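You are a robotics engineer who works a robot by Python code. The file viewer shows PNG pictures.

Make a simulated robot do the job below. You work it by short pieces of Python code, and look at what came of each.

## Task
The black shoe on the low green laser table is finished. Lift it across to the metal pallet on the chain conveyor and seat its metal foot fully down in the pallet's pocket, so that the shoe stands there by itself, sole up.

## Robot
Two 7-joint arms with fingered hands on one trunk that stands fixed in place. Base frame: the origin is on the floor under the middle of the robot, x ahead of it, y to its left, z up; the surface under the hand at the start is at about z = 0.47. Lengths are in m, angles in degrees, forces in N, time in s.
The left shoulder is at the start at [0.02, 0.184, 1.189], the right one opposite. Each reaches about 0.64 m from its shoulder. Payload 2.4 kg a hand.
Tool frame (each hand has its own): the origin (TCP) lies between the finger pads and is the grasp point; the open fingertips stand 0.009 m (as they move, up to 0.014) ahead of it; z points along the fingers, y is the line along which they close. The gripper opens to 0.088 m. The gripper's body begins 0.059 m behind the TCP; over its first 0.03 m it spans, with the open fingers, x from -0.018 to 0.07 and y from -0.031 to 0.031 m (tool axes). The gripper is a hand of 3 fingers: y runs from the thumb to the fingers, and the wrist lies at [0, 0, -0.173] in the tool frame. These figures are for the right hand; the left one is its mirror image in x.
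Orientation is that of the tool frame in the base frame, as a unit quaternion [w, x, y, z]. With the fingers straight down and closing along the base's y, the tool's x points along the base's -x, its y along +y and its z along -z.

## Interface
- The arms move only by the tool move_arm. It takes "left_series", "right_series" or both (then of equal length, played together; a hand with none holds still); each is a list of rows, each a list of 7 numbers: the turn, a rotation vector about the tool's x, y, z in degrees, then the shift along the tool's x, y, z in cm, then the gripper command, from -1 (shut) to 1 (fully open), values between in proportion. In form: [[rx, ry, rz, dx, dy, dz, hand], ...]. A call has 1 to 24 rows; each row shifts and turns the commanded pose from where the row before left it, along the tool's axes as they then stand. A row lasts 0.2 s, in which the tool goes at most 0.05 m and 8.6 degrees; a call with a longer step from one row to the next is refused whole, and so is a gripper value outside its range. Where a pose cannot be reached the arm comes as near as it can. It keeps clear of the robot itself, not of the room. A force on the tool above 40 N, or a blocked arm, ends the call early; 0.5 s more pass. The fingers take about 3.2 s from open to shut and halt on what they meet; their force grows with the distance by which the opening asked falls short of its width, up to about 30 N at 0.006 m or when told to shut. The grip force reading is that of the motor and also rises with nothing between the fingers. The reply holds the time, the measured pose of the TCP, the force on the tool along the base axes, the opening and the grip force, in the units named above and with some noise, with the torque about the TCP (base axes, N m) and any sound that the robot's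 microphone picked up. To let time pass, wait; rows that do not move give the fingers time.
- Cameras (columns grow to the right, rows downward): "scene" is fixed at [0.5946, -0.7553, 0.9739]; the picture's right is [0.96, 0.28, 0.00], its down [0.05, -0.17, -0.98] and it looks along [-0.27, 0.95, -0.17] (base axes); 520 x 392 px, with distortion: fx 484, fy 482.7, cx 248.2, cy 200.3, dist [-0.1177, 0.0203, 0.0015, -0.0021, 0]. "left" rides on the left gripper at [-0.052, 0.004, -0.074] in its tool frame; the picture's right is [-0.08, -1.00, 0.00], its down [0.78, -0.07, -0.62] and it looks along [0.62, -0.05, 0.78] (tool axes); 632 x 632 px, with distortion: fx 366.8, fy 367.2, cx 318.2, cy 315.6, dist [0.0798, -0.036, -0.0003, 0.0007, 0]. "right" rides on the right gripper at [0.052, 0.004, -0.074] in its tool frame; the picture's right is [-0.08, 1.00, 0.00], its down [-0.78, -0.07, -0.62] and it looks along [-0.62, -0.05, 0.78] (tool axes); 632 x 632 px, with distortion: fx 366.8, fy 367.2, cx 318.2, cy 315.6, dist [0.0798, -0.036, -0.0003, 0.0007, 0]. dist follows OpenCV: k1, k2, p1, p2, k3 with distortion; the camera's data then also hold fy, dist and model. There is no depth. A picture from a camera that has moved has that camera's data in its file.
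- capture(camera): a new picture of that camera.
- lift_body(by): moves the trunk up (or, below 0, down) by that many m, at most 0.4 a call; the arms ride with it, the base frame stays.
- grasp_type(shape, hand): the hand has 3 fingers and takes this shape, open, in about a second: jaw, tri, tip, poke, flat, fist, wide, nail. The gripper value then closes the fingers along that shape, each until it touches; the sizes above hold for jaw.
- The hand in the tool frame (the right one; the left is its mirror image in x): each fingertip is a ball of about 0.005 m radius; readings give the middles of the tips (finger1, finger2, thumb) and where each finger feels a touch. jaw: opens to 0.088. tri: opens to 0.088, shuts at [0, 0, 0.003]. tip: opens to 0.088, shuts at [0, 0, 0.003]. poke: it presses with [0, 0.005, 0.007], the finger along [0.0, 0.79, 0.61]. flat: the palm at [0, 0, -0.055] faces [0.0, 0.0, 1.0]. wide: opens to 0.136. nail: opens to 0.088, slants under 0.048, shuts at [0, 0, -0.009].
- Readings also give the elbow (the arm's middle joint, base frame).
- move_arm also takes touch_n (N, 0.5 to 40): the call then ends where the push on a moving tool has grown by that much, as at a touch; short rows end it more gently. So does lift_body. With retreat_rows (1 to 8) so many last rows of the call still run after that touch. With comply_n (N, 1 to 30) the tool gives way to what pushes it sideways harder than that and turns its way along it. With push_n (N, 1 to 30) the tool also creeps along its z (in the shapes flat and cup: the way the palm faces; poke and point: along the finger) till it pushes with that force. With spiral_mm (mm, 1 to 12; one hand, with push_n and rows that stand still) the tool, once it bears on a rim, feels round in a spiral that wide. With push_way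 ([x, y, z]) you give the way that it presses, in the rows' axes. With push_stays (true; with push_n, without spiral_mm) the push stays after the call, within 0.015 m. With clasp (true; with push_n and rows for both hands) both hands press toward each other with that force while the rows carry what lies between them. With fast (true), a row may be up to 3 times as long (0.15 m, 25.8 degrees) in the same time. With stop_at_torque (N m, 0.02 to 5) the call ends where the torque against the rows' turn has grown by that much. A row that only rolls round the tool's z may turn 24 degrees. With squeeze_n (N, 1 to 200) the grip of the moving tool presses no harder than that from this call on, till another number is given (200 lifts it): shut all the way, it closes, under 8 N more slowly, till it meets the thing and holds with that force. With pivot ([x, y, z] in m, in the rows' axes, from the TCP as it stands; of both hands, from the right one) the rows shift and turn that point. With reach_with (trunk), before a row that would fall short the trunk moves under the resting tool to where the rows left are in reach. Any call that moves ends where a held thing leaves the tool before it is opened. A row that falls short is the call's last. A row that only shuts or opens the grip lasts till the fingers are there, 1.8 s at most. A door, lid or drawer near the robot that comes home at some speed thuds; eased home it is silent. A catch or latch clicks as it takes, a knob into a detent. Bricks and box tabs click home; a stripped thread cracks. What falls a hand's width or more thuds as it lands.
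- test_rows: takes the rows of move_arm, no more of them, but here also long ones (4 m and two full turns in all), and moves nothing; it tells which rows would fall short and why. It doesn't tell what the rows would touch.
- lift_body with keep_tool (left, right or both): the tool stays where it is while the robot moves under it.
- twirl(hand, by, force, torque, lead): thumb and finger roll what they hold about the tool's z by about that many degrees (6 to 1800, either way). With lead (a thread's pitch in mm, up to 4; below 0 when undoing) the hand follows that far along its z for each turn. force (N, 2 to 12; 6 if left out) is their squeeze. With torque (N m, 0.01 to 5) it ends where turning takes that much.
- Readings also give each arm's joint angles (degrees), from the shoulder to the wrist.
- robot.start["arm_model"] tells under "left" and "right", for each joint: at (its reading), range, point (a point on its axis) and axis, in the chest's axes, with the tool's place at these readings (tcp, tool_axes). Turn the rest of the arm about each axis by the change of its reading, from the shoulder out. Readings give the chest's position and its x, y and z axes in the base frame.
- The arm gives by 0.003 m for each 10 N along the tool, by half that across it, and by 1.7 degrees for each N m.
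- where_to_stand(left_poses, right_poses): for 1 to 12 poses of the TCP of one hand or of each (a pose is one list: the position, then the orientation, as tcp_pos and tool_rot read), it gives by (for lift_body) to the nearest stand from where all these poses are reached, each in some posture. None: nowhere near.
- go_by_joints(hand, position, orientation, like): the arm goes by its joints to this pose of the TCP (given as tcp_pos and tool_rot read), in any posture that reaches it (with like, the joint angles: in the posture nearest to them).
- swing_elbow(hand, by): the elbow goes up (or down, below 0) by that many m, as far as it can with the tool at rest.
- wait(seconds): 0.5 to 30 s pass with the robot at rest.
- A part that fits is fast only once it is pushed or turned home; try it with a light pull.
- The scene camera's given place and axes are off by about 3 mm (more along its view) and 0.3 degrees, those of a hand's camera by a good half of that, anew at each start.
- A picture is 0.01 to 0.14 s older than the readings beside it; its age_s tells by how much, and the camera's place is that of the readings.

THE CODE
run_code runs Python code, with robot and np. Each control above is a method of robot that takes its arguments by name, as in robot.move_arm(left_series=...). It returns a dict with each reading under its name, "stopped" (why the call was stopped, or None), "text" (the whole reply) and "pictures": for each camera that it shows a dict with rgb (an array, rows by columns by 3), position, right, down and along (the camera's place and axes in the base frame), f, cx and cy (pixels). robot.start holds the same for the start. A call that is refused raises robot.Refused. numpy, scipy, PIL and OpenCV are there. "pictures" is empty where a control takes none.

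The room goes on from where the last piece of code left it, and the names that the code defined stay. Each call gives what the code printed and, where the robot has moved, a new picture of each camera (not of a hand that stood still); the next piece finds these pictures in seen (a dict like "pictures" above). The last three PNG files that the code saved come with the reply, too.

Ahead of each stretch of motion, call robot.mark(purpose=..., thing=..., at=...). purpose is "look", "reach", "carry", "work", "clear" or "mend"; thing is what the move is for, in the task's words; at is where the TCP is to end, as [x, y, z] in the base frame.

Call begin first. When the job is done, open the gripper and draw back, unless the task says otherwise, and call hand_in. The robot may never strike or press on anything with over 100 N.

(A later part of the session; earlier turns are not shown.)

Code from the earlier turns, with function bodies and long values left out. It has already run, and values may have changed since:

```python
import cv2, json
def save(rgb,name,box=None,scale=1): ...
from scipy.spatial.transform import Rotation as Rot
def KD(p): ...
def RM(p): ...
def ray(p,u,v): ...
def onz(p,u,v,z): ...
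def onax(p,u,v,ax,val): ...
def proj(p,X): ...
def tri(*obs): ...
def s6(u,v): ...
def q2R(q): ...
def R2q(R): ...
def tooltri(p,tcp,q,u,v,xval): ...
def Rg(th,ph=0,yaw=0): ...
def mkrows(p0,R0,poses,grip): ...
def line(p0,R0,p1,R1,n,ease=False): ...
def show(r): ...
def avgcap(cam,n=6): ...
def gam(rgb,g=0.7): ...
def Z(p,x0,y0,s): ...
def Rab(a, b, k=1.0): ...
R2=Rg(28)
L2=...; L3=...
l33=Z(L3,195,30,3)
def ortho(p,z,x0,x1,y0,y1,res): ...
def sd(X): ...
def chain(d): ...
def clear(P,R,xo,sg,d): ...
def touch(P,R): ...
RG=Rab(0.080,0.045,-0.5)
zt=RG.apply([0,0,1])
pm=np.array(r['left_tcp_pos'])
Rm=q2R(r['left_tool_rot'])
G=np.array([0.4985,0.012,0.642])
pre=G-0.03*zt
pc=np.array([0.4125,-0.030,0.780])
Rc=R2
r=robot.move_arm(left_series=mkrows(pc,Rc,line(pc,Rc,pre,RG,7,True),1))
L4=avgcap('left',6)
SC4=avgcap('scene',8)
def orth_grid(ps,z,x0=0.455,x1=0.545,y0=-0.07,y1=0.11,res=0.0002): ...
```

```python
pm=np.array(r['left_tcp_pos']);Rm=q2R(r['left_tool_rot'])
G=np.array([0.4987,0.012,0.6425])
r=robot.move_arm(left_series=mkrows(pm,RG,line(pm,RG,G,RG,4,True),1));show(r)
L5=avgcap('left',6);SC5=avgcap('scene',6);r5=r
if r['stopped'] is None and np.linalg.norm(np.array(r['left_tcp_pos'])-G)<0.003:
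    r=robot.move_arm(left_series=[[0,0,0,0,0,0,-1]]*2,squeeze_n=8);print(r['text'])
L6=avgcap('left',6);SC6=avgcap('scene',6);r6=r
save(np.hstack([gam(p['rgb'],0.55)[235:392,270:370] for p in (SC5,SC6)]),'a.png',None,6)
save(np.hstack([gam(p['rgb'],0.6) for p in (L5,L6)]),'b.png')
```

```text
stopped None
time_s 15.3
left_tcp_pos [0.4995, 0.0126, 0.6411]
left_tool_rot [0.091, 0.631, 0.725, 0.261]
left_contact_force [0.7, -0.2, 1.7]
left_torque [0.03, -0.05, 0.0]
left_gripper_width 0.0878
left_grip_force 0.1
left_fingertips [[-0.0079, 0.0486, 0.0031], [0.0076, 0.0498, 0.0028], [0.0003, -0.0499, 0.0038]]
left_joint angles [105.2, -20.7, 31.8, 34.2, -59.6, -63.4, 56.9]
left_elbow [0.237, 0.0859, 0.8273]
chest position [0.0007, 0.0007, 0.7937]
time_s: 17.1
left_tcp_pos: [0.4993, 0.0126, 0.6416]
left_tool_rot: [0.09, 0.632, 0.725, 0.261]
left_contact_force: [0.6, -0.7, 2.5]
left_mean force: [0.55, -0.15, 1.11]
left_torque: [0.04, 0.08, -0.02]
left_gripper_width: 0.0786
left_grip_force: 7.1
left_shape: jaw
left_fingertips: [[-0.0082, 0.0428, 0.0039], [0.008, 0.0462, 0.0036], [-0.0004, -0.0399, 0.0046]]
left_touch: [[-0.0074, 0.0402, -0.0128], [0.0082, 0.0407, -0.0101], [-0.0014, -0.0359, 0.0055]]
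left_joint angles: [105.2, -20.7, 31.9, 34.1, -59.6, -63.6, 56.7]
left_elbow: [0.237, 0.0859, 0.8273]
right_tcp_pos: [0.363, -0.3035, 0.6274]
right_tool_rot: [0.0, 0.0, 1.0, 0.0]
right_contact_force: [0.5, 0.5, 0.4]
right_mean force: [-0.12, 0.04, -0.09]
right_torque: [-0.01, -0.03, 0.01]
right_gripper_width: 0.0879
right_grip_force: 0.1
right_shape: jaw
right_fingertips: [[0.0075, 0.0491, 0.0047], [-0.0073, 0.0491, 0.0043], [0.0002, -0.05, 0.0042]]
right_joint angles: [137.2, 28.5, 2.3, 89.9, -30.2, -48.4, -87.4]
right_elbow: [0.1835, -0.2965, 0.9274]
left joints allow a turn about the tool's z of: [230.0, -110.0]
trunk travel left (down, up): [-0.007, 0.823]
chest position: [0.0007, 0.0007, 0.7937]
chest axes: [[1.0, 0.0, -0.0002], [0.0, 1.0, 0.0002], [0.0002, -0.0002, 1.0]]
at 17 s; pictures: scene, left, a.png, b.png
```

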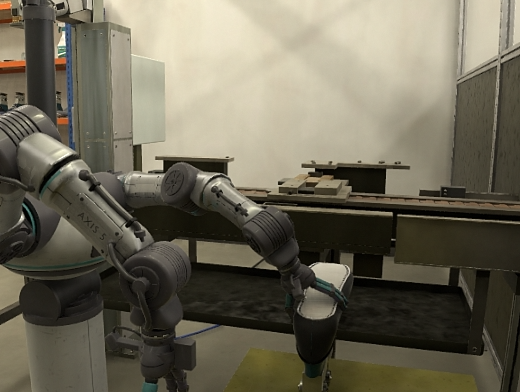

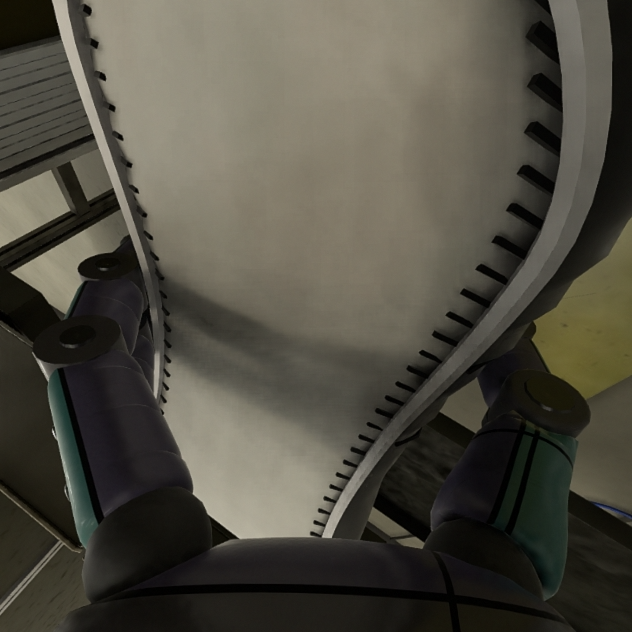

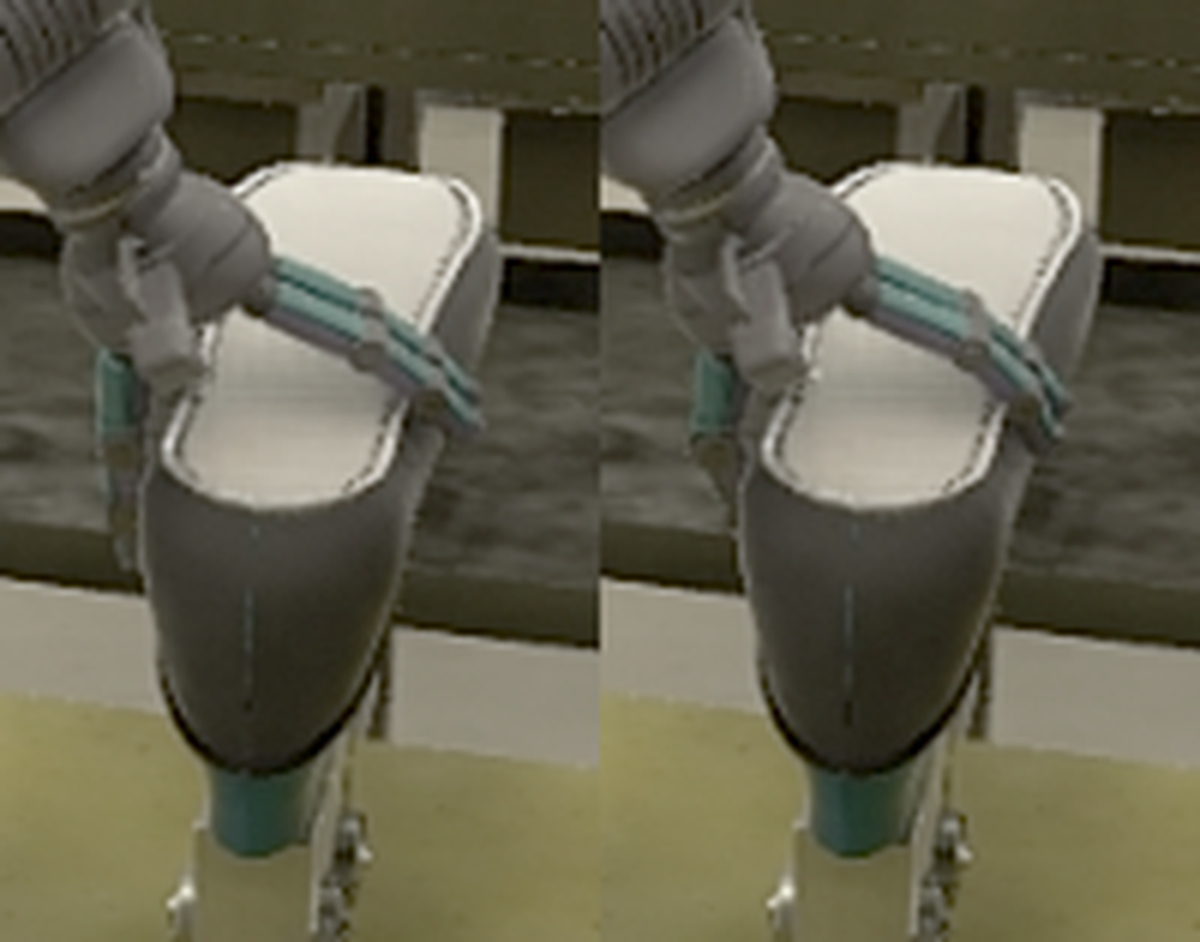

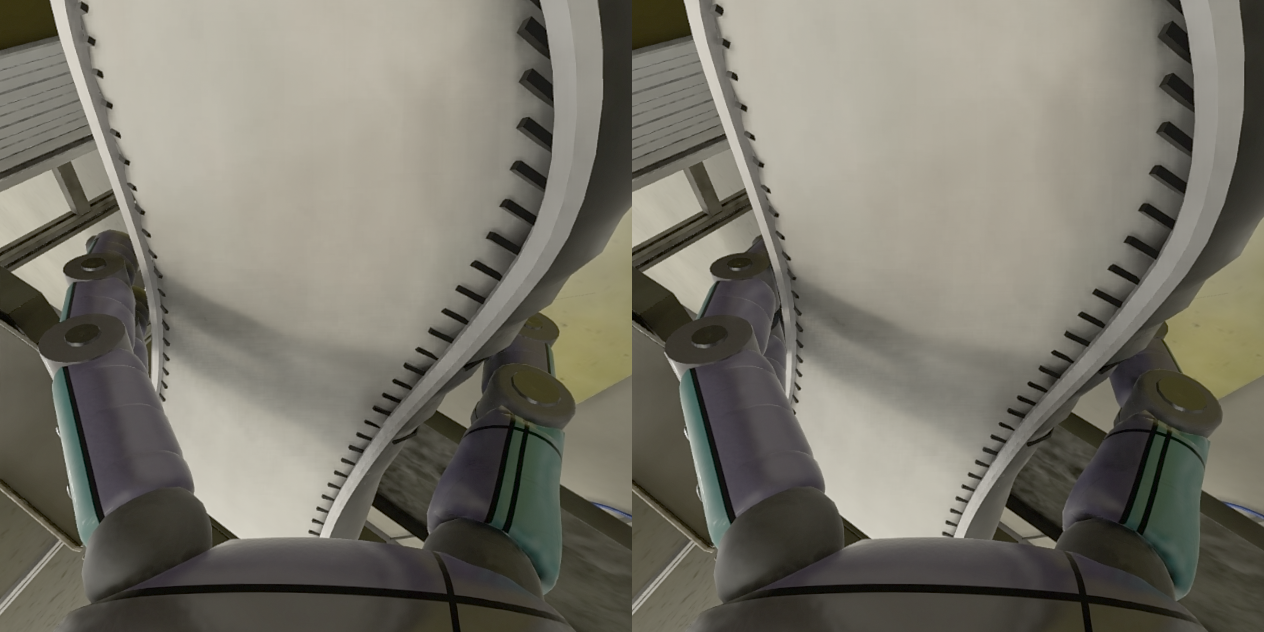

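```python
def show(r):
    for k in ('stopped','time_s','left_tcp_pos','left_tool_rot','left_contact_force','left_mean force','left_torque','left_gripper_width','left_grip_force','left_fingertips','left_touch','left_joint angles','left_elbow','chest position'):
        if k in r: print(k,r.get(k))
    for l in r['text'].split('\n'):
        if not l.startswith(('left','right','time','trunk','chest')): print('>>',l)
r=robot.move_arm(left_series=[[0,0,0,0,0,0,-1]]*3,squeeze_n=200);show(r)
L7=avgcap('left',6);SC7=avgcap('scene',6);r7=r
save(np.hstack([gam(p['rgb'],0.55)[235:392,270:370] for p in (SC6,SC7)]),'a.png',None,6)
save(np.hstack([gam(p['rgb'],0.6) for p in (L6,L7)]),'b.png')
```

```text
stopped None
time_s 18.2
left_tcp_pos [0.4988, 0.0124, 0.6429]
left_tool_rot [0.089, 0.632, 0.725, 0.257]
left_contact_force [-0.1, -0.8, 4.5]
left_mean force [0.47, -0.24, 4.68]
left_torque [-0.01, 0.38, 0.04]
left_gripper_width 0.0662
left_grip_force 29.9
left_fingertips [[-0.0082, 0.0387, 0.0042], [0.0087, 0.0408, 0.0034], [-0.0002, -0.039, 0.0028]]
left_touch [[-0.0066, 0.0392, -0.0131], [0.0084, 0.0411, -0.0097], [0.0003, -0.0359, 0.0036]]
left_joint angles [105.2, -20.7, 32.2, 33.8, -59.3, -64.1, 56.1]
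left_elbow [0.237, 0.0859, 0.8273]
chest position [0.0005, 0.0007, 0.7937]
at 18 s; pictures: scene, left, a.png, b.png
```

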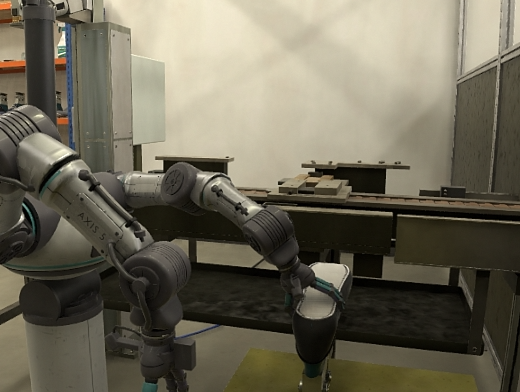

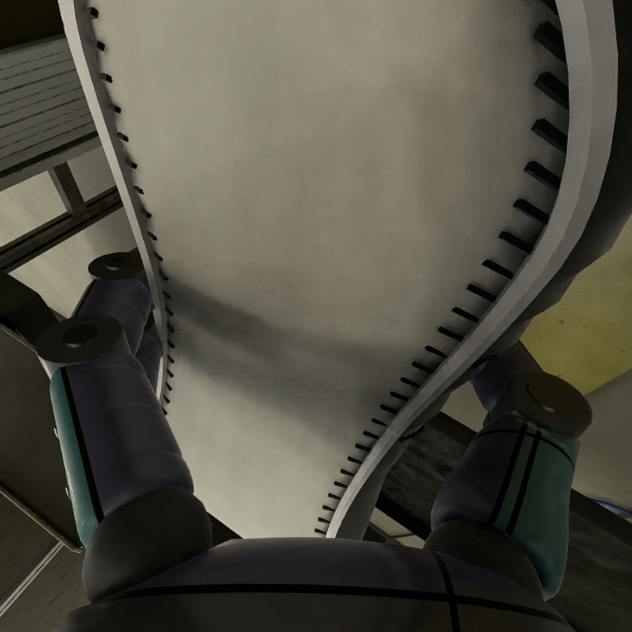

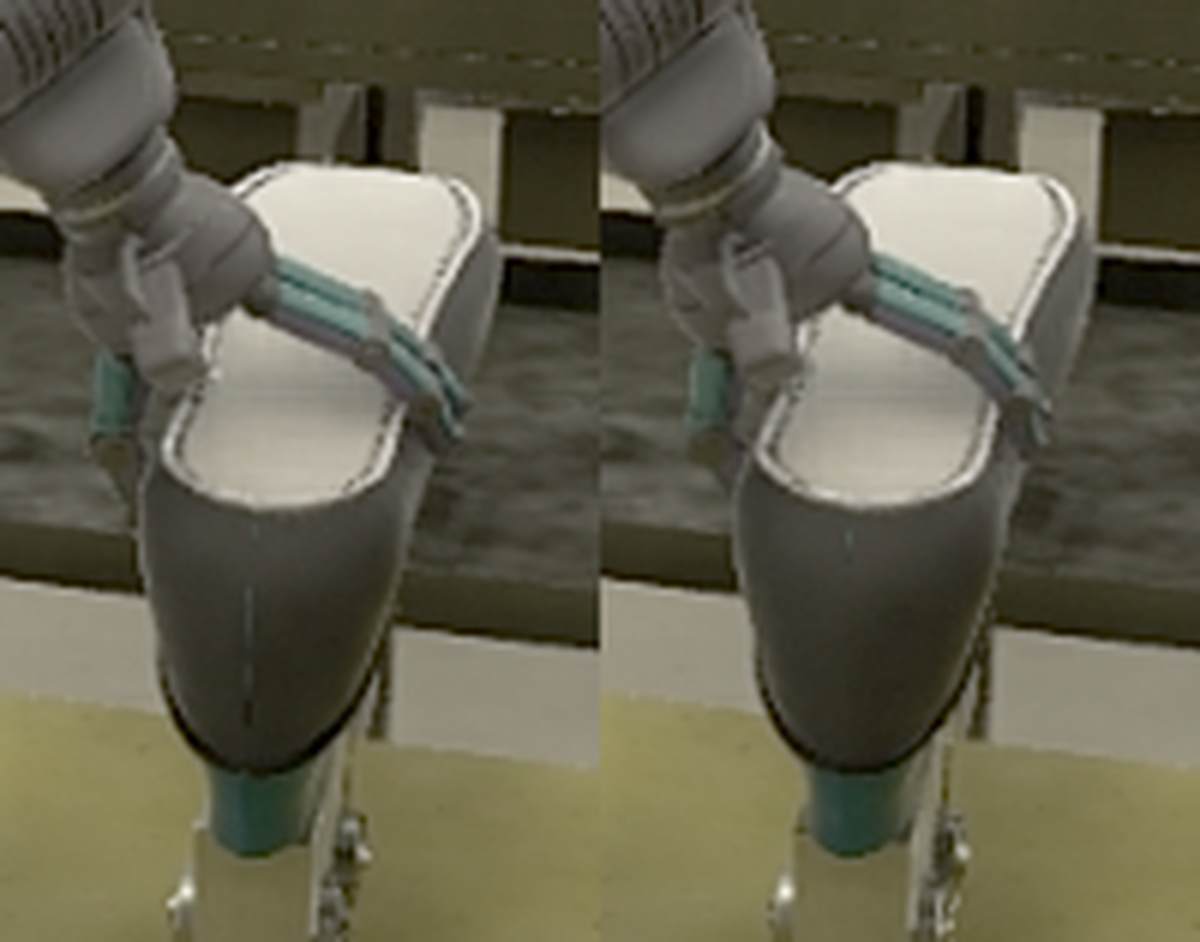

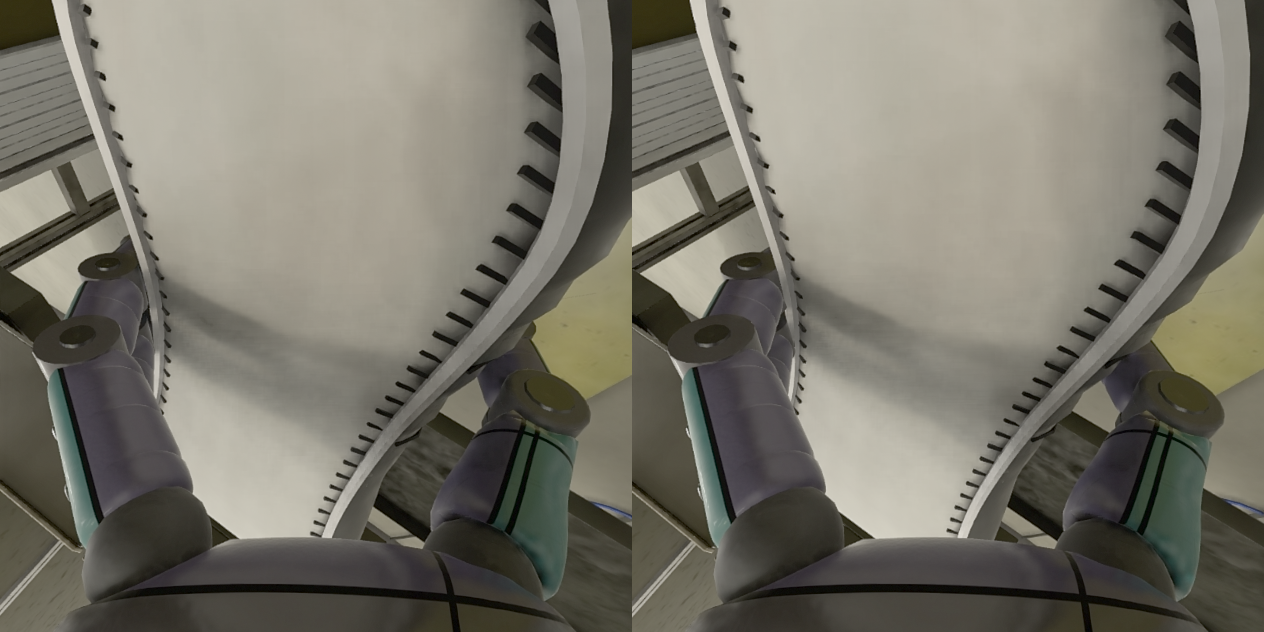

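```python
def wrows(R,steps,g=-1): return [[0,0,0,*[float(v) for v in R.inv().apply(s)*100],g] for s in steps]
robot.mark(purpose='carry',thing='black shoe',at=[0.395,0.573,0.947])
r=robot.move_arm(left_series=wrows(RG,[(0,0,.002),(0,0,.003),(0,0,.003),(0,0,.004),(0,0,.003),(0,0,0),(0,0,0),(0,0,0)]));show(r)
L8=avgcap('left',6);SC8=avgcap('scene',6);r8_=r
save(np.hstack([gam(p['rgb'],0.55)[225:392,270:370] for p in (SC7,SC8)]),'a.png',None,6)
save(np.hstack([gam(p['rgb'],0.6) for p in (L7,L8)]),'b.png')
```

```text
stopped None
time_s 19.9
left_tcp_pos [0.501, 0.0125, 0.6533]
left_tool_rot [0.092, 0.631, 0.726, 0.258]
left_contact_force [0.3, 0.2, -14.9]
left_mean force [0.06, -0.1, -14.71]
left_torque [-0.12, 0.04, 0.01]
left_gripper_width 0.0655
left_grip_force 29.9
left_fingertips [[-0.0077, 0.0367, 0.0051], [0.008, 0.0393, 0.0053], [0.0004, -0.0398, 0.0025]]
left_touch [[-0.0074, 0.0365, -0.0127], [0.0079, 0.0384, -0.0022], [-0.0003, -0.0375, 0.0034]]
left_joint angles [107.0, -20.2, 32.4, 34.9, -58.7, -64.2, 56.1]
left_elbow [0.2377, 0.0885, 0.8365]
chest position [0.0018, 0.0006, 0.7926]
at 20 s; pictures: scene, left, a.png, b.png
```

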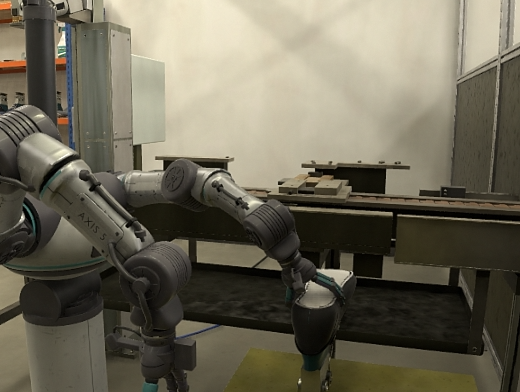

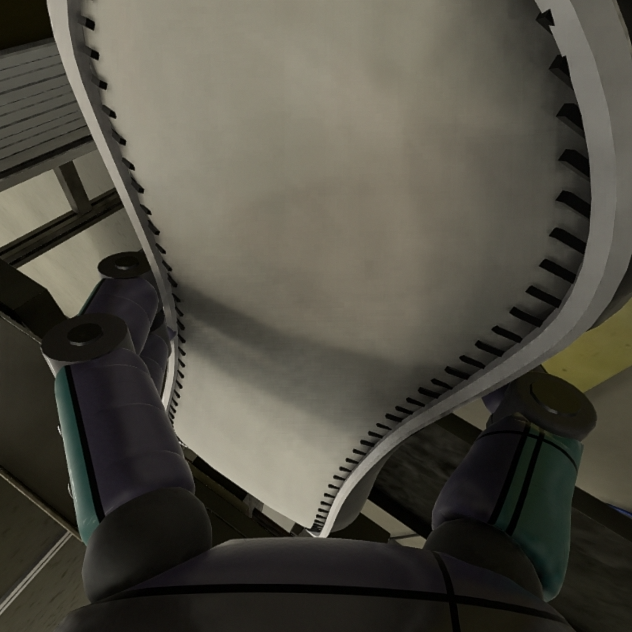

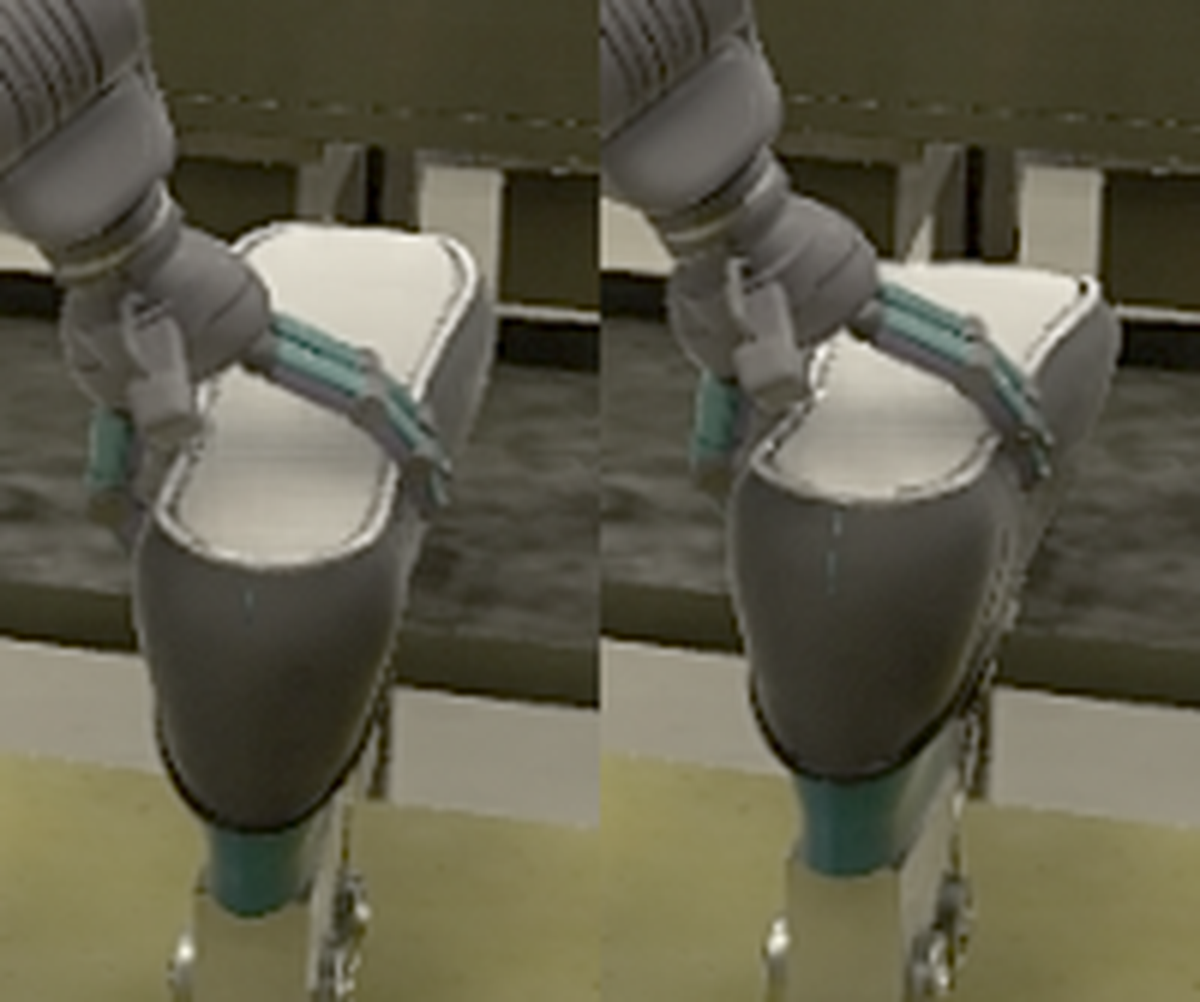

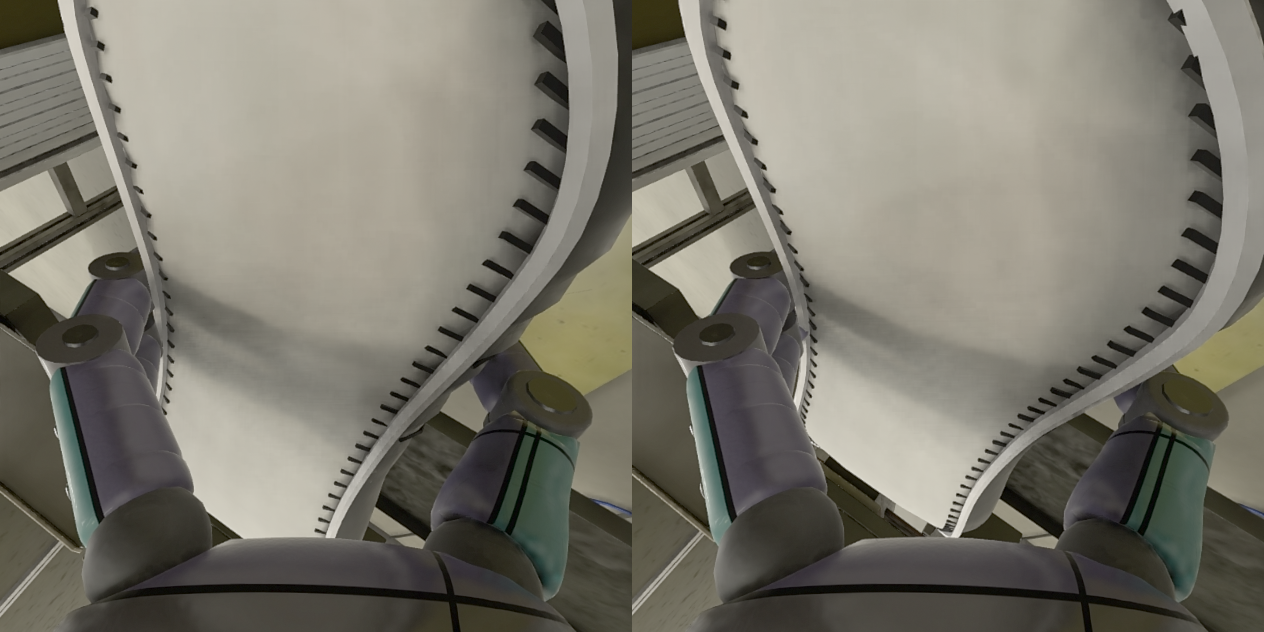

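```python
def stitches(p,k=15,thr=0.55,amin=4):
    g=np.asarray(p['rgb'],np.float32).mean(2)
    bg=cv2.morphologyEx(g,cv2.MORPH_CLOSE,cv2.getStructuringElement(cv2.MORPH_ELLIPSE,(k,k)))
    m=((g<thr*bg)&(bg>45)).astype(np.uint8)
    n,lab,st,c=cv2.connectedComponentsWithStats(m)
    return [(c[i],st[i],np.argwhere(lab==i)[:,::-1]) for i in range(1,n) if amin<=st[i,4]<1500]
def drawst(p,st,name,s=2):
    im=cv2.resize(gam(p['rgb'],0.6).astype(np.uint8),None,fx=s,fy=s,interpolation=cv2.INTER_CUBIC)
    for i,(c,_,_) in enumerate(st):
        cv2.circle(im,(int(c[0]*s+1),int(c[1]*s+1)),2,(255,0,0),-1);cv2.putText(im,str(i),(int(c[0]*s+(10 if c[0]<280 else -50)),int(c[1]*s+3)),0,0.45,(0,0,255),1)
    save(im,name)
st4=stitches(L4,21);st5=stitches(L5,31);st8=stitches(L8,31)
drawst(L4,st4,'a.png');drawst(L5,st5,'b.png');drawst(L8,st8,'c.png')
```

```text
at 20 s; pictures: a.png, b.png, c.png
```

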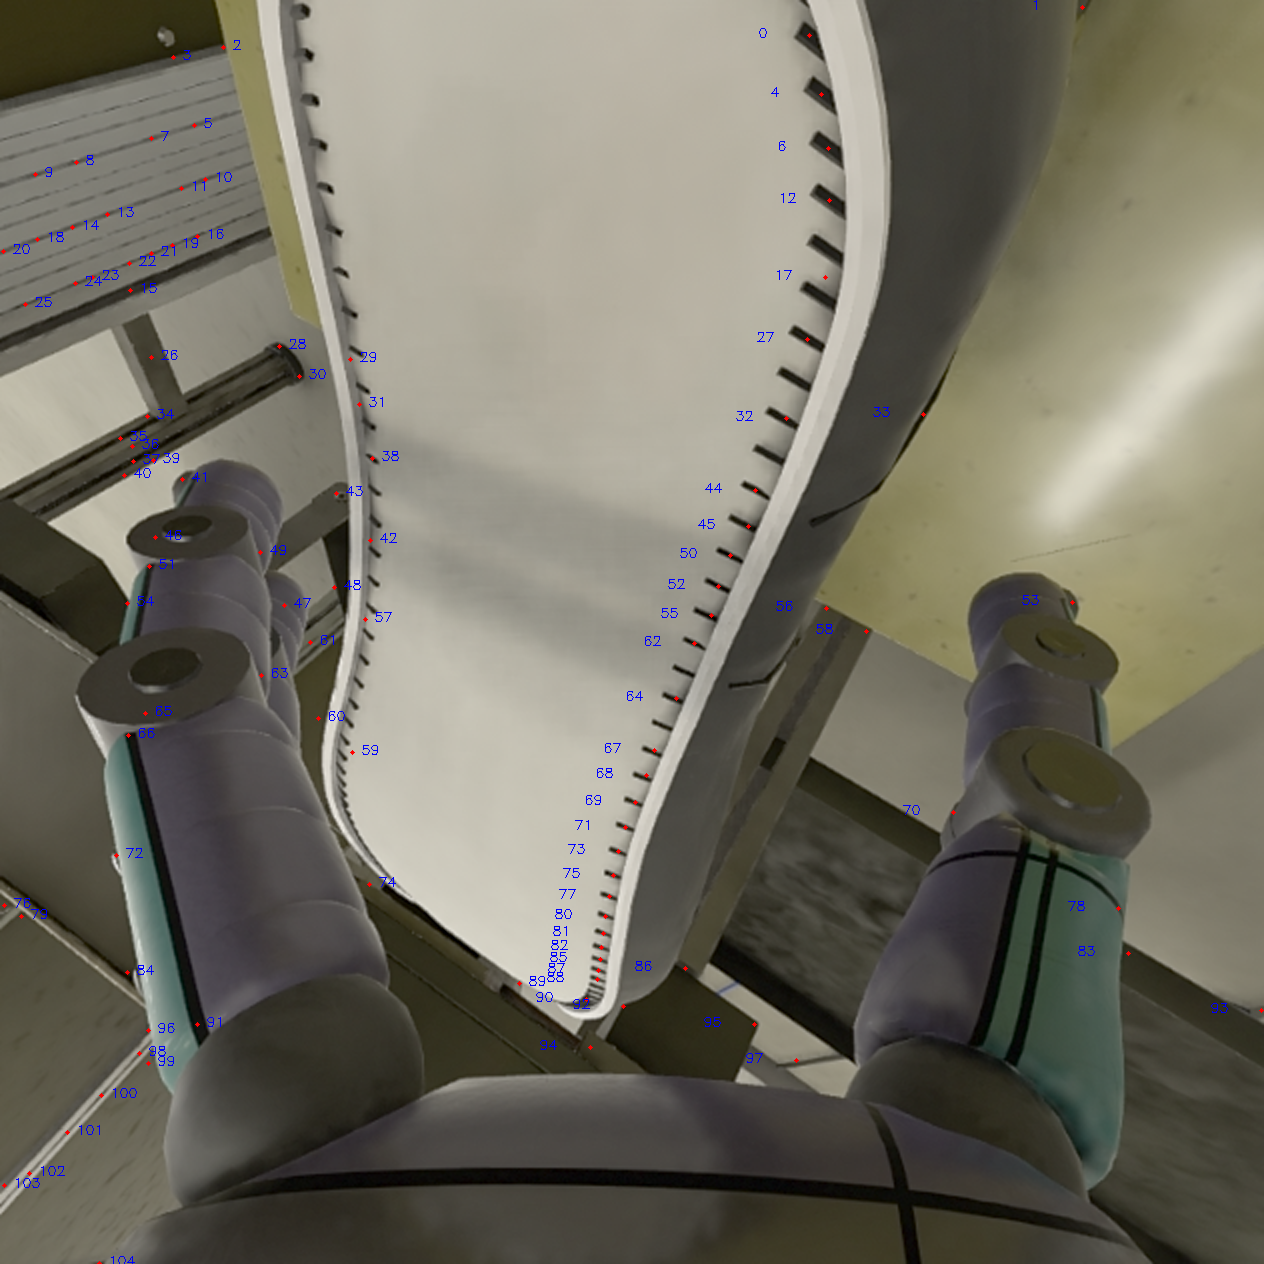

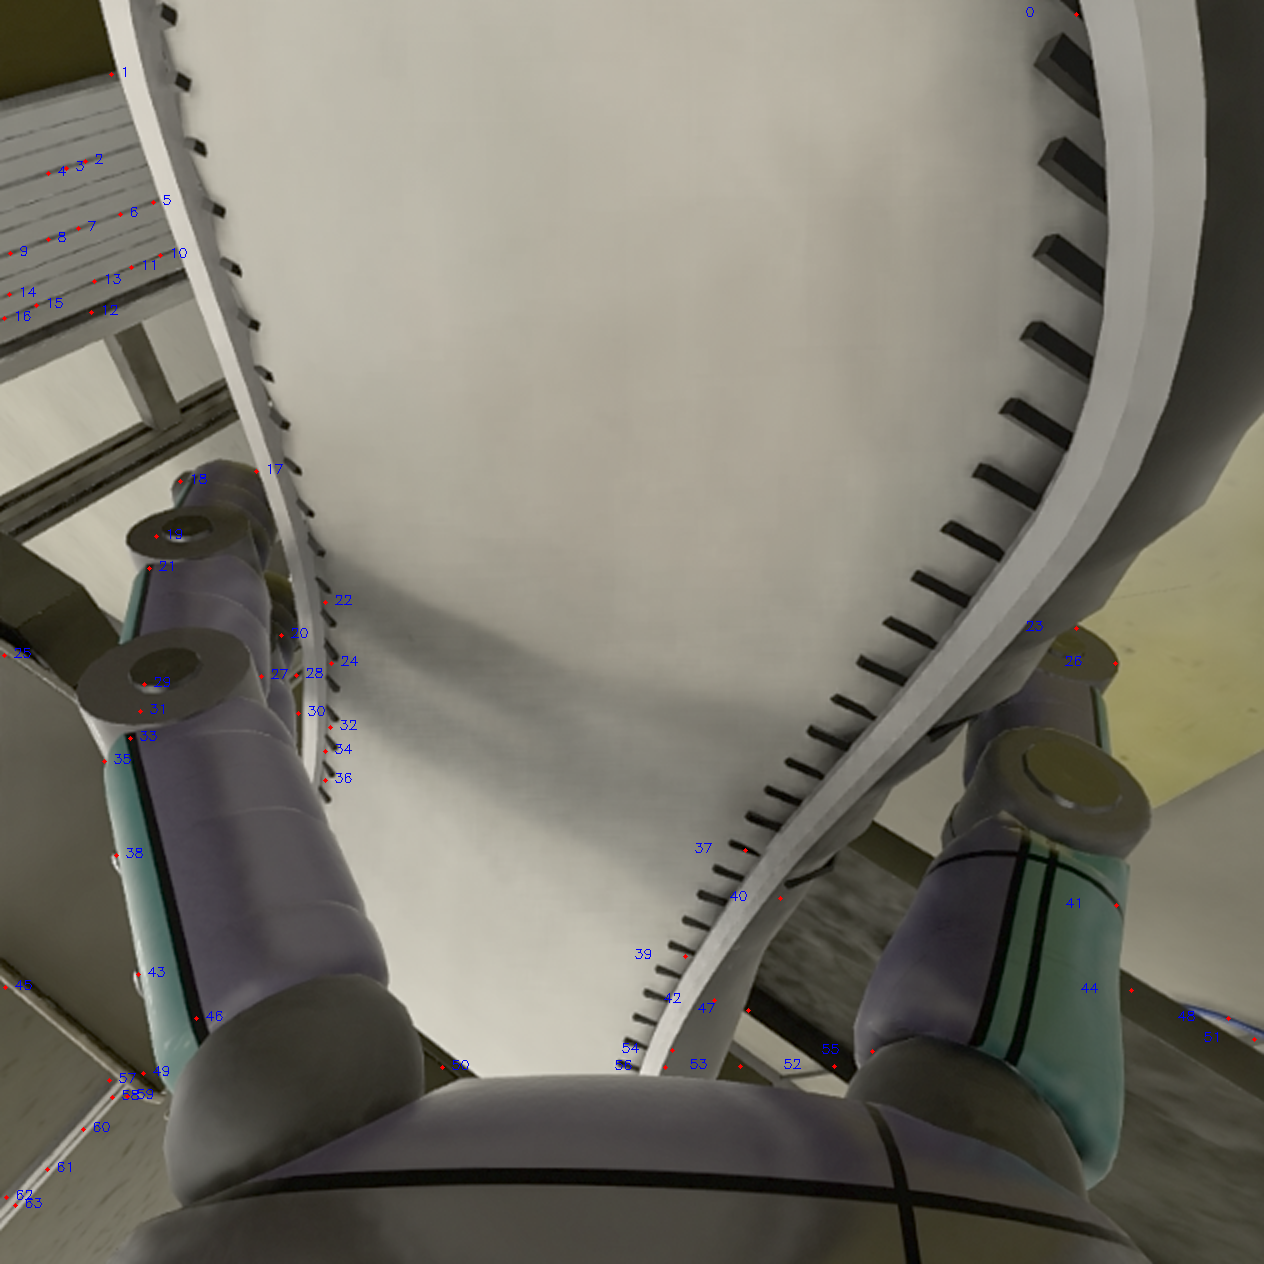

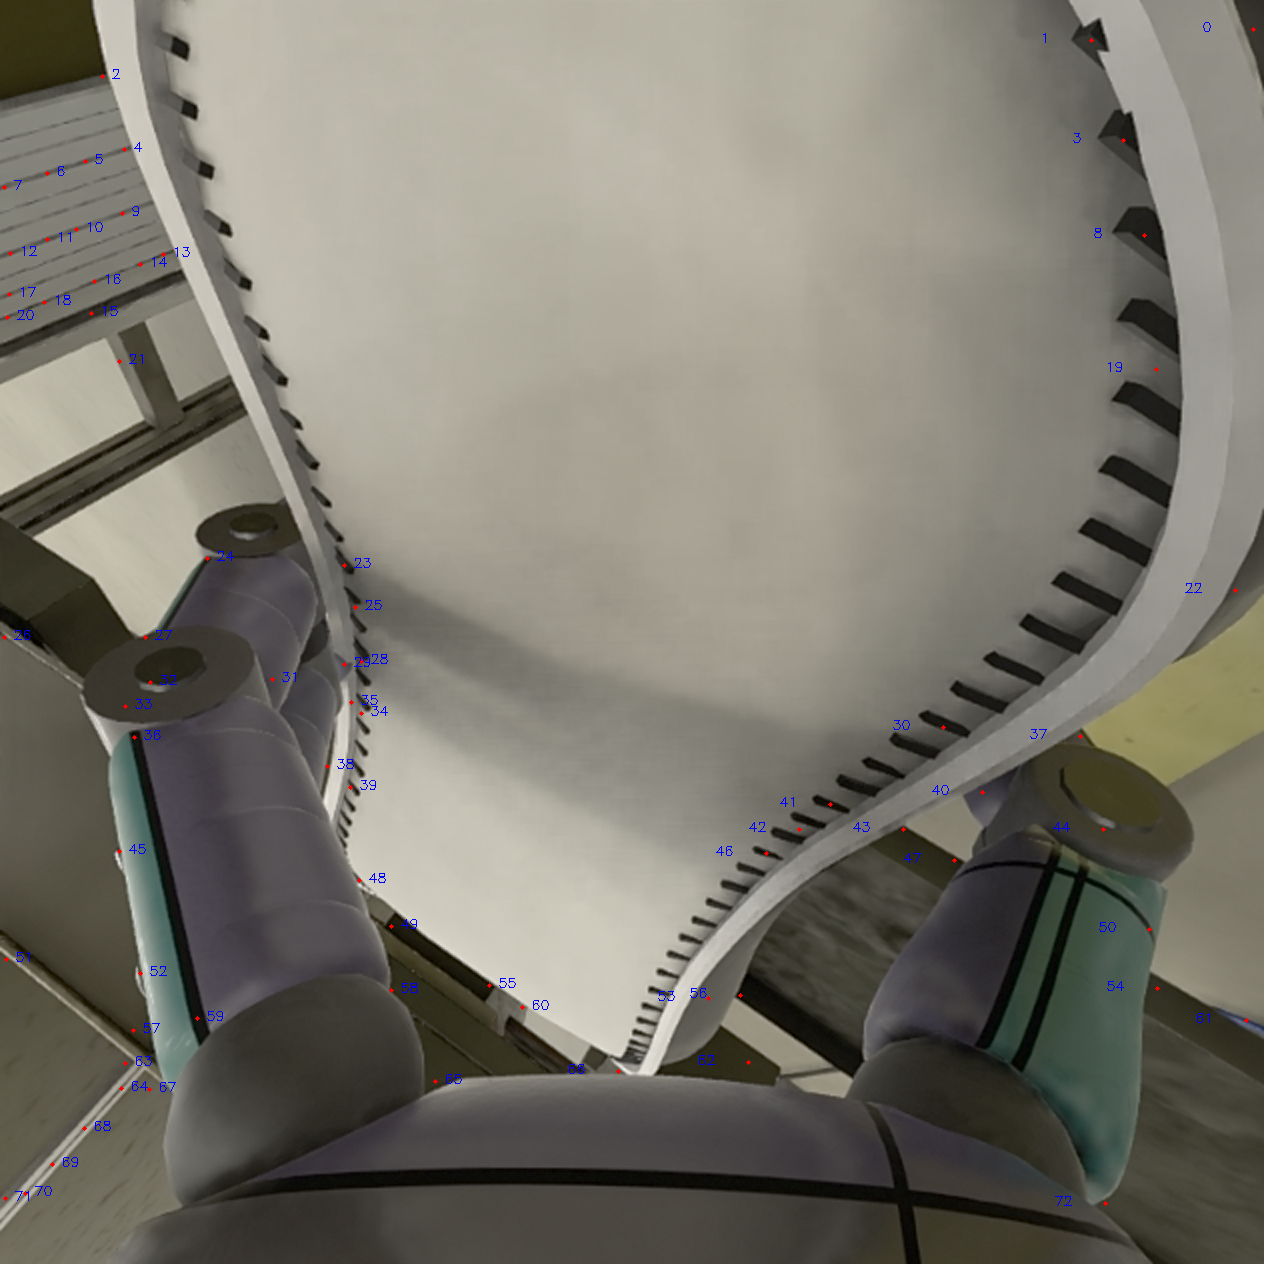

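```python
from scipy.optimize import least_squares
h2=lambda L:[(u/2-.5,v/2-.5) for u,v in L]
n4=h2([(802,30),(811,84),(817,138),(816,190),(812,240),(805,287),(794,331),(782,372),(770,411),(757,449),(744,484),(732,518),(720,550),(708,581),(697,611),(686,640),(675,668),(665,695),(655,722),(645,748),(635,774),(627,800),(618,825),(611,849),(606,872),(602,894),(599,914),(596,931)])
n5=h2([(1050,50),(1050,150),(1044,244),(1029,329),(1007,405),(979,470),(947,527),(917,576),(888,622),(861,661),(835,698),(811,731),(789,762),(768,790),(749,817),(732,844),(715,870),(700,895),(685,920),(671,945),(658,969),(646,994),(635,1018),(626,1042)])
f4=h2([(307,12),(311,55),(316,100),(323,145),(330,188),(338,231),(346,273),(354,314),(361,353),(367,391),(373,427),(377,461),(379,494),(379,525),(379,555),(378,584),(376,611),(373,638),(368,663),(363,687),(358,708)])
f5=h2([(172,16),(186,83),(202,148),(221,210),(238,270),(256,325),(271,377),(287,425),(299,471),(312,514),(323,554),(329,591),(334,624),(337,658),(338,689),(337,719),(336,747),(333,774),(329,799)])
n8=h2([(1088,30),(1110,125),(1123,220),(1127,310),(1121,391),(1106,464),(1085,526),(1057,579),(1025,621),(989,658),(955,689),(924,717),(894,741),(866,763),(840,781),(816,800),(794,817),(775,833),(756,850),(739,867),(724,885),(709,902),(695,920),(682,937),(670,954),(659,972),(650,989)])
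f8=h2([(184,48),(193,109),(210,170),(228,229),(248,283),(266,334),(285,381),(300,425),(317,466),(329,503),(341,539),(352,571),(359,601),(364,629),(367,655),(368,682),(368,707),(367,732),(365,756),(362,778)])
for nm,A,B in (('n',n4,n5),('f',f4,f5)):
  for o in (-1,0,1,2,3):
    T=[tri((L4,*A[i+o]),(L5,*B[i])) for i in range(len(B)) if 0<=i+o<len(A)]
    print(nm,o,np.mean([t[1][0] for t in T]).round(5),T[1][0],T[10][0],T[-1][0])
```

```text
n -1 0.00102 [ 0.478  -0.0498  0.6697] [ 0.4745 -0.021   0.6692] [0.4727 0.0386 0.6788]
n 0 0.0002 [ 0.4795 -0.0493  0.6641] [ 0.4746 -0.0179  0.6645] [0.4725 0.0543 0.6763]
n 1 0.00118 [ 0.4793 -0.047   0.661 ] [ 0.4747 -0.0105  0.66  ] [0.4721 0.0729 0.6733]
n 2 0.00258 [ 0.4781 -0.0468  0.6646] [ 0.4747 -0.0042  0.657 ] [0.4715 0.0952 0.6697]
n 3 0.00415 [ 0.4764 -0.0485  0.6734] [ 0.4745 -0.0011  0.6569] [0.4708 0.1208 0.6655]
f -1 0.00049 [ 0.5139 -0.0413  0.673 ] [ 0.514  -0.0085  0.6734] [0.5174 0.0294 0.6782]
f 0 0.0004 [ 0.5208 -0.0395  0.6675] [0.5242 0.0018 0.6652] [0.5263 0.0496 0.6738]
f 1 0.00155 [ 0.5186 -0.039   0.6694] [0.5379 0.0216 0.6548] [0.5385 0.0775 0.6677]
f 2 0.00297 [ 0.505  -0.0442  0.6802] [0.5539 0.0457 0.6428] [0.5546 0.1141 0.6598]
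f 3 0.00468 [ 0.4895 -0.0512  0.6925] [0.5581 0.0552 0.6404] [0.5842 0.1706 0.6409]
at 20 s; pictures: none, as the robot has not moved
```

```python
N3=np.array([tri((L4,*n4[i]),(L5,*n5[i]))[0] for i in range(len(n5))]);F3=np.array([tri((L4,*f4[i]),(L5,*f5[i]))[0] for i in range(len(f5))])
O=np.array([0.5003,0.001,0.468])
def T(x,X): return Rot.from_rotvec(x[:3]).apply(np.array(X)-O)+O+x[3:]
def pnp(p,X,uv,x0=np.zeros(6)):
    s=least_squares(lambda x:(proj(p,T(x,X))-uv).ravel(),x0,x_scale=[.01]*3+[.001]*3,loss='soft_l1')
    return s.x,np.sqrt(np.mean(s.fun**2))
x,e=pnp(L5,np.vstack([N3,F3]),np.array(n5+f5));print('L5',np.degrees(x[:3]),x[3:],e)
res=[]
for on in range(0,5):
  for of in range(-1,4):
    X=[N3[i-on] for i in range(len(n8)) if 0<=i-on<len(N3)]+[F3[i-of] for i in range(len(f8)) if 0<=i-of<len(F3)]
    uv=[n8[i] for i in range(len(n8)) if 0<=i-on<len(N3)]+[f8[i] for i in range(len(f8)) if 0<=i-of<len(F3)]
    x,e=pnp(L8,np.array(X),np.array(uv));res.append((round(e,2),on,of,np.degrees(x[:3]),x[3:]))
for a in sorted(res,key=lambda a:a[0])[:4]: print(a)
im=cv2.resize(gam(L3['rgb'],0.6).astype(np.uint8)[50:260,210:340],None,fx=6,fy=6,interpolation=cv2.INTER_CUBIC)
for u,v in proj(L3,np.vstack([N3,F3])): cv2.circle(im,(int((u-210+.5)*6),int((v-50+.5)*6)),2,(255,0,0),-1)
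save(im,'a.png')
```

```text
L5 [ 0.0726  0.0966 -0.1164] [-0.0002 -0.0002  0.0003] 0.39688200147012226
(np.float64(2.25), 3, 1, array([-7.281 , -1.1858, -3.6846]), array([ 0.0002, -0.0213,  0.011 ]))
(np.float64(3.83), 3, 2, array([-5.6513, -4.4838, -3.6867]), array([ 0.011 , -0.0138,  0.0109]))
(np.float64(4.28), 4, 1, array([-7.1138,  1.6624, -4.123 ]), array([-0.0092, -0.0197,  0.0119]))
(np.float64(4.53), 2, 1, array([-6.9826, -4.0357, -2.9868]), array([ 0.0097, -0.0214,  0.0105]))
at 20 s; pictures: a.png
```

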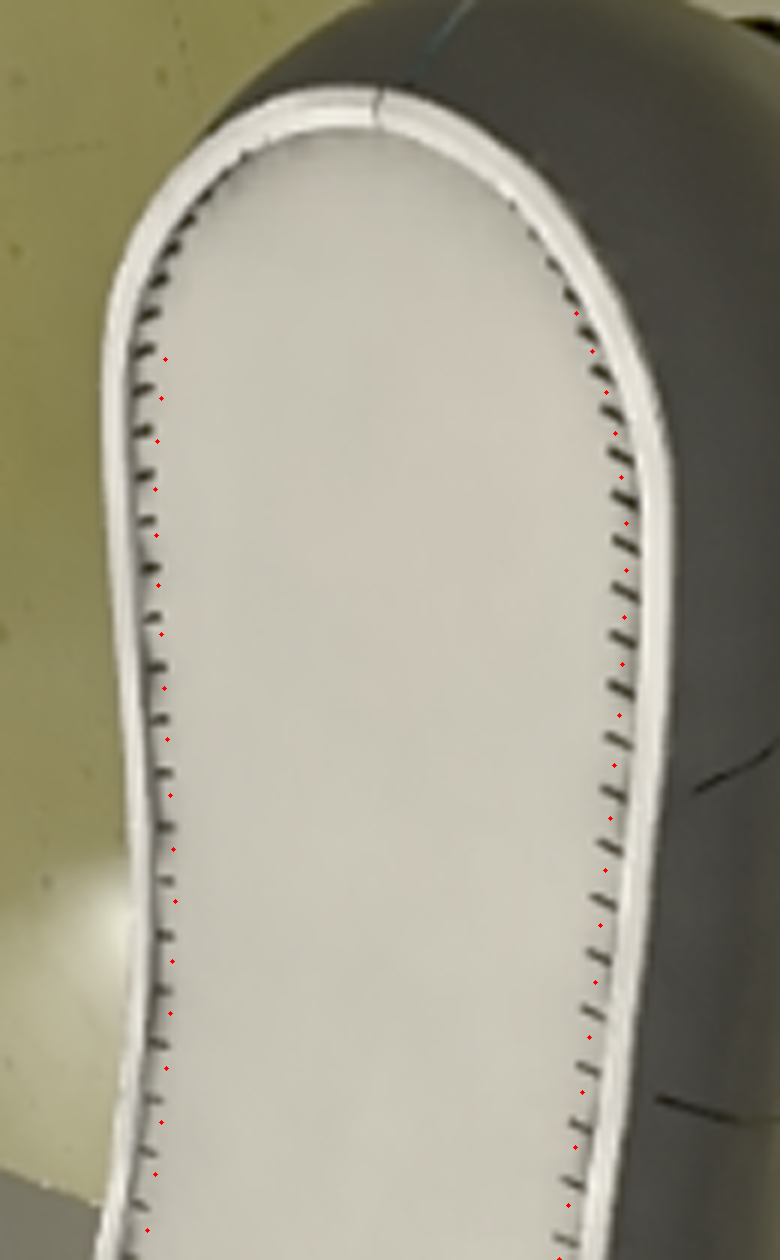

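```python
tq=[r['left_torque']];ps=[r['left_tcp_pos']]
for i in range(3):
    r=robot.wait(seconds=0.5);tq.append(r['left_torque']);ps.append(r['left_tcp_pos']);print(r['left_contact_force'],r.get('left_mean force'),r['left_torque'],r['left_tcp_pos'],r['left_tool_rot'],r['left_touch'])
print(np.mean(tq,0),np.mean(ps,0))
L9=avgcap('left',4)
def g8(p):
    g=np.asarray(p['rgb'],np.float32).mean(2);g=g/np.median(g[100:250,250:450])*170
    return np.clip(g,0,255).astype(np.uint8)
def track(pa,pb,uv,win=21):
    a=np.array(uv,np.float32)[:,None]
    b,s,_=cv2.calcOpticalFlowPyrLK(g8(pa),g8(pb),a,None,winSize=(win,win),maxLevel=2)
    return b[:,0].astype(float)
d=track(L8,L9,n8+f8)-np.array(n8+f8);print(np.abs(d).mean(0),d[::6])
```

```text
[-0.5, 1.2, -14.6] [0.21, -0.04, -14.97] [-0.12, 0.0, 0.01] [0.501, 0.0126, 0.6533] [0.091, 0.631, 0.725, 0.259] [[-0.0071, 0.0373, -0.0121], [0.0086, 0.0381, -0.002], [-0.0001, -0.0379, 0.0038]]
[0.2, 1.3, -14.9] [-0.06, -0.34, -15.0] [-0.11, 0.04, 0.02] [0.501, 0.0127, 0.6533] [0.091, 0.631, 0.725, 0.259] [[-0.0065, 0.0367, -0.0118], [0.0079, 0.038, -0.0021], [0.0002, -0.0372, 0.0047]]
[0.9, 0.3, -14.2] [-0.13, 0.36, -14.38] [-0.12, -0.01, 0.0] [0.501, 0.0127, 0.6533] [0.091, 0.631, 0.725, 0.259] [[-0.0072, 0.0377, -0.0117], [0.0078, 0.0384, -0.002], [0.0, -0.0369, 0.0039]]
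[-0.1175  0.0175  0.01  ] [0.501  0.0126 0.6533]
[1.3952 6.6143] [[ 10.689   18.0028]
 [ -1.2067 -18.3064]
 [  0.17    -7.6601]
 [  0.0939  -1.514 ]
 [  0.126    2.0897]
 [  1.847   -7.0463]
 [  0.1315  -3.0744]
 [ -0.5018   0.3774]]
at 21 s; pictures: scene
```

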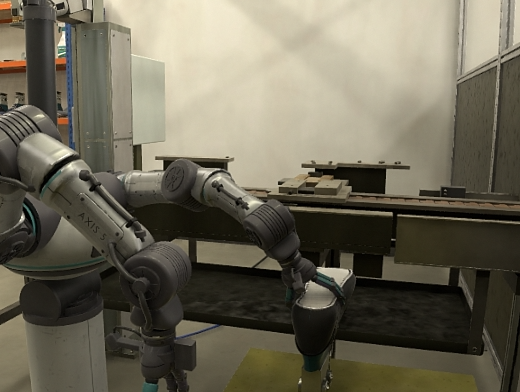

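```python
X8=np.array([N3[i-3] for i in range(3,len(n8))]+[F3[i-1] for i in range(1,len(f8))]);U8=np.array(n8[3:]+f8[1:])
x8,e=pnp(L8,X8,U8);print(np.degrees(x8[:3]),x8[3:],e);print((proj(L8,T(x8,X8))-U8).round(1).T)
U9=track(L8,L9,U8)
x9,e=pnp(L9,X8,U9,x8);print(np.degrees(x9[:3]),x9[3:],e)
def dots(p,U,name,U2=None):
    im=cv2.resize(gam(p['rgb'],0.6).astype(np.uint8),None,fx=2,fy=2,interpolation=cv2.INTER_CUBIC)
    for u,v in U: cv2.circle(im,(int(u*2+1),int(v*2+1)),2,(255,0,0),-1)
    if U2 is not None:
        for u,v in U2: cv2.circle(im,(int(u*2+1),int(v*2+1)),2,(0,255,0),-1)
    save(im,name)
dots(L9,U9,'a.png',proj(L9,T(x9,X8)))
```

```text
[-7.281  -1.1858 -3.6846] [ 0.0002 -0.0213  0.011 ] 2.249430606848677
[[ 3.9  1.2  1.1  0.2  0.  -0.5 -0.4 -0.3 -0.3 -0.5 -0.4 -0.3  0.1 -0.1
  -0.6 -0.1 -0.4 -0.6 -0.6 -0.6 -0.8 -0.5 -0.6 -0.5  0.1 -0.1 -0.3 -0.5
  -0.5 -0.8 -0.1 -0.6 -0.1  0.1  0.2  0.3  0.3  0.3  0.7  0.8  1.1  1.1
   0.8]
 [ 3.8 -0.3 -2.5 -0.8 -0.4 -0.8 -1.2 -1.3 -0.4 -0.9 -0.1  0.5  0.7  0.3
   0.5  0.9  1.   0.4  0.4  0.3  0.1  0.5  0.2  0.6 14.  10.4  5.9  2.1
   1.5 -0.1  0.1 -1.5 -0.1 -1.  -0.4  0.3 -1.1  0.2 -0.6 -0.6 -1.7 -2.8
  -3.9]]
[-6.1243 -1.2352 -3.1001] [ 0.0009 -0.0173  0.0103] 7.11111275084081
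at 21 s; pictures: a.png
```

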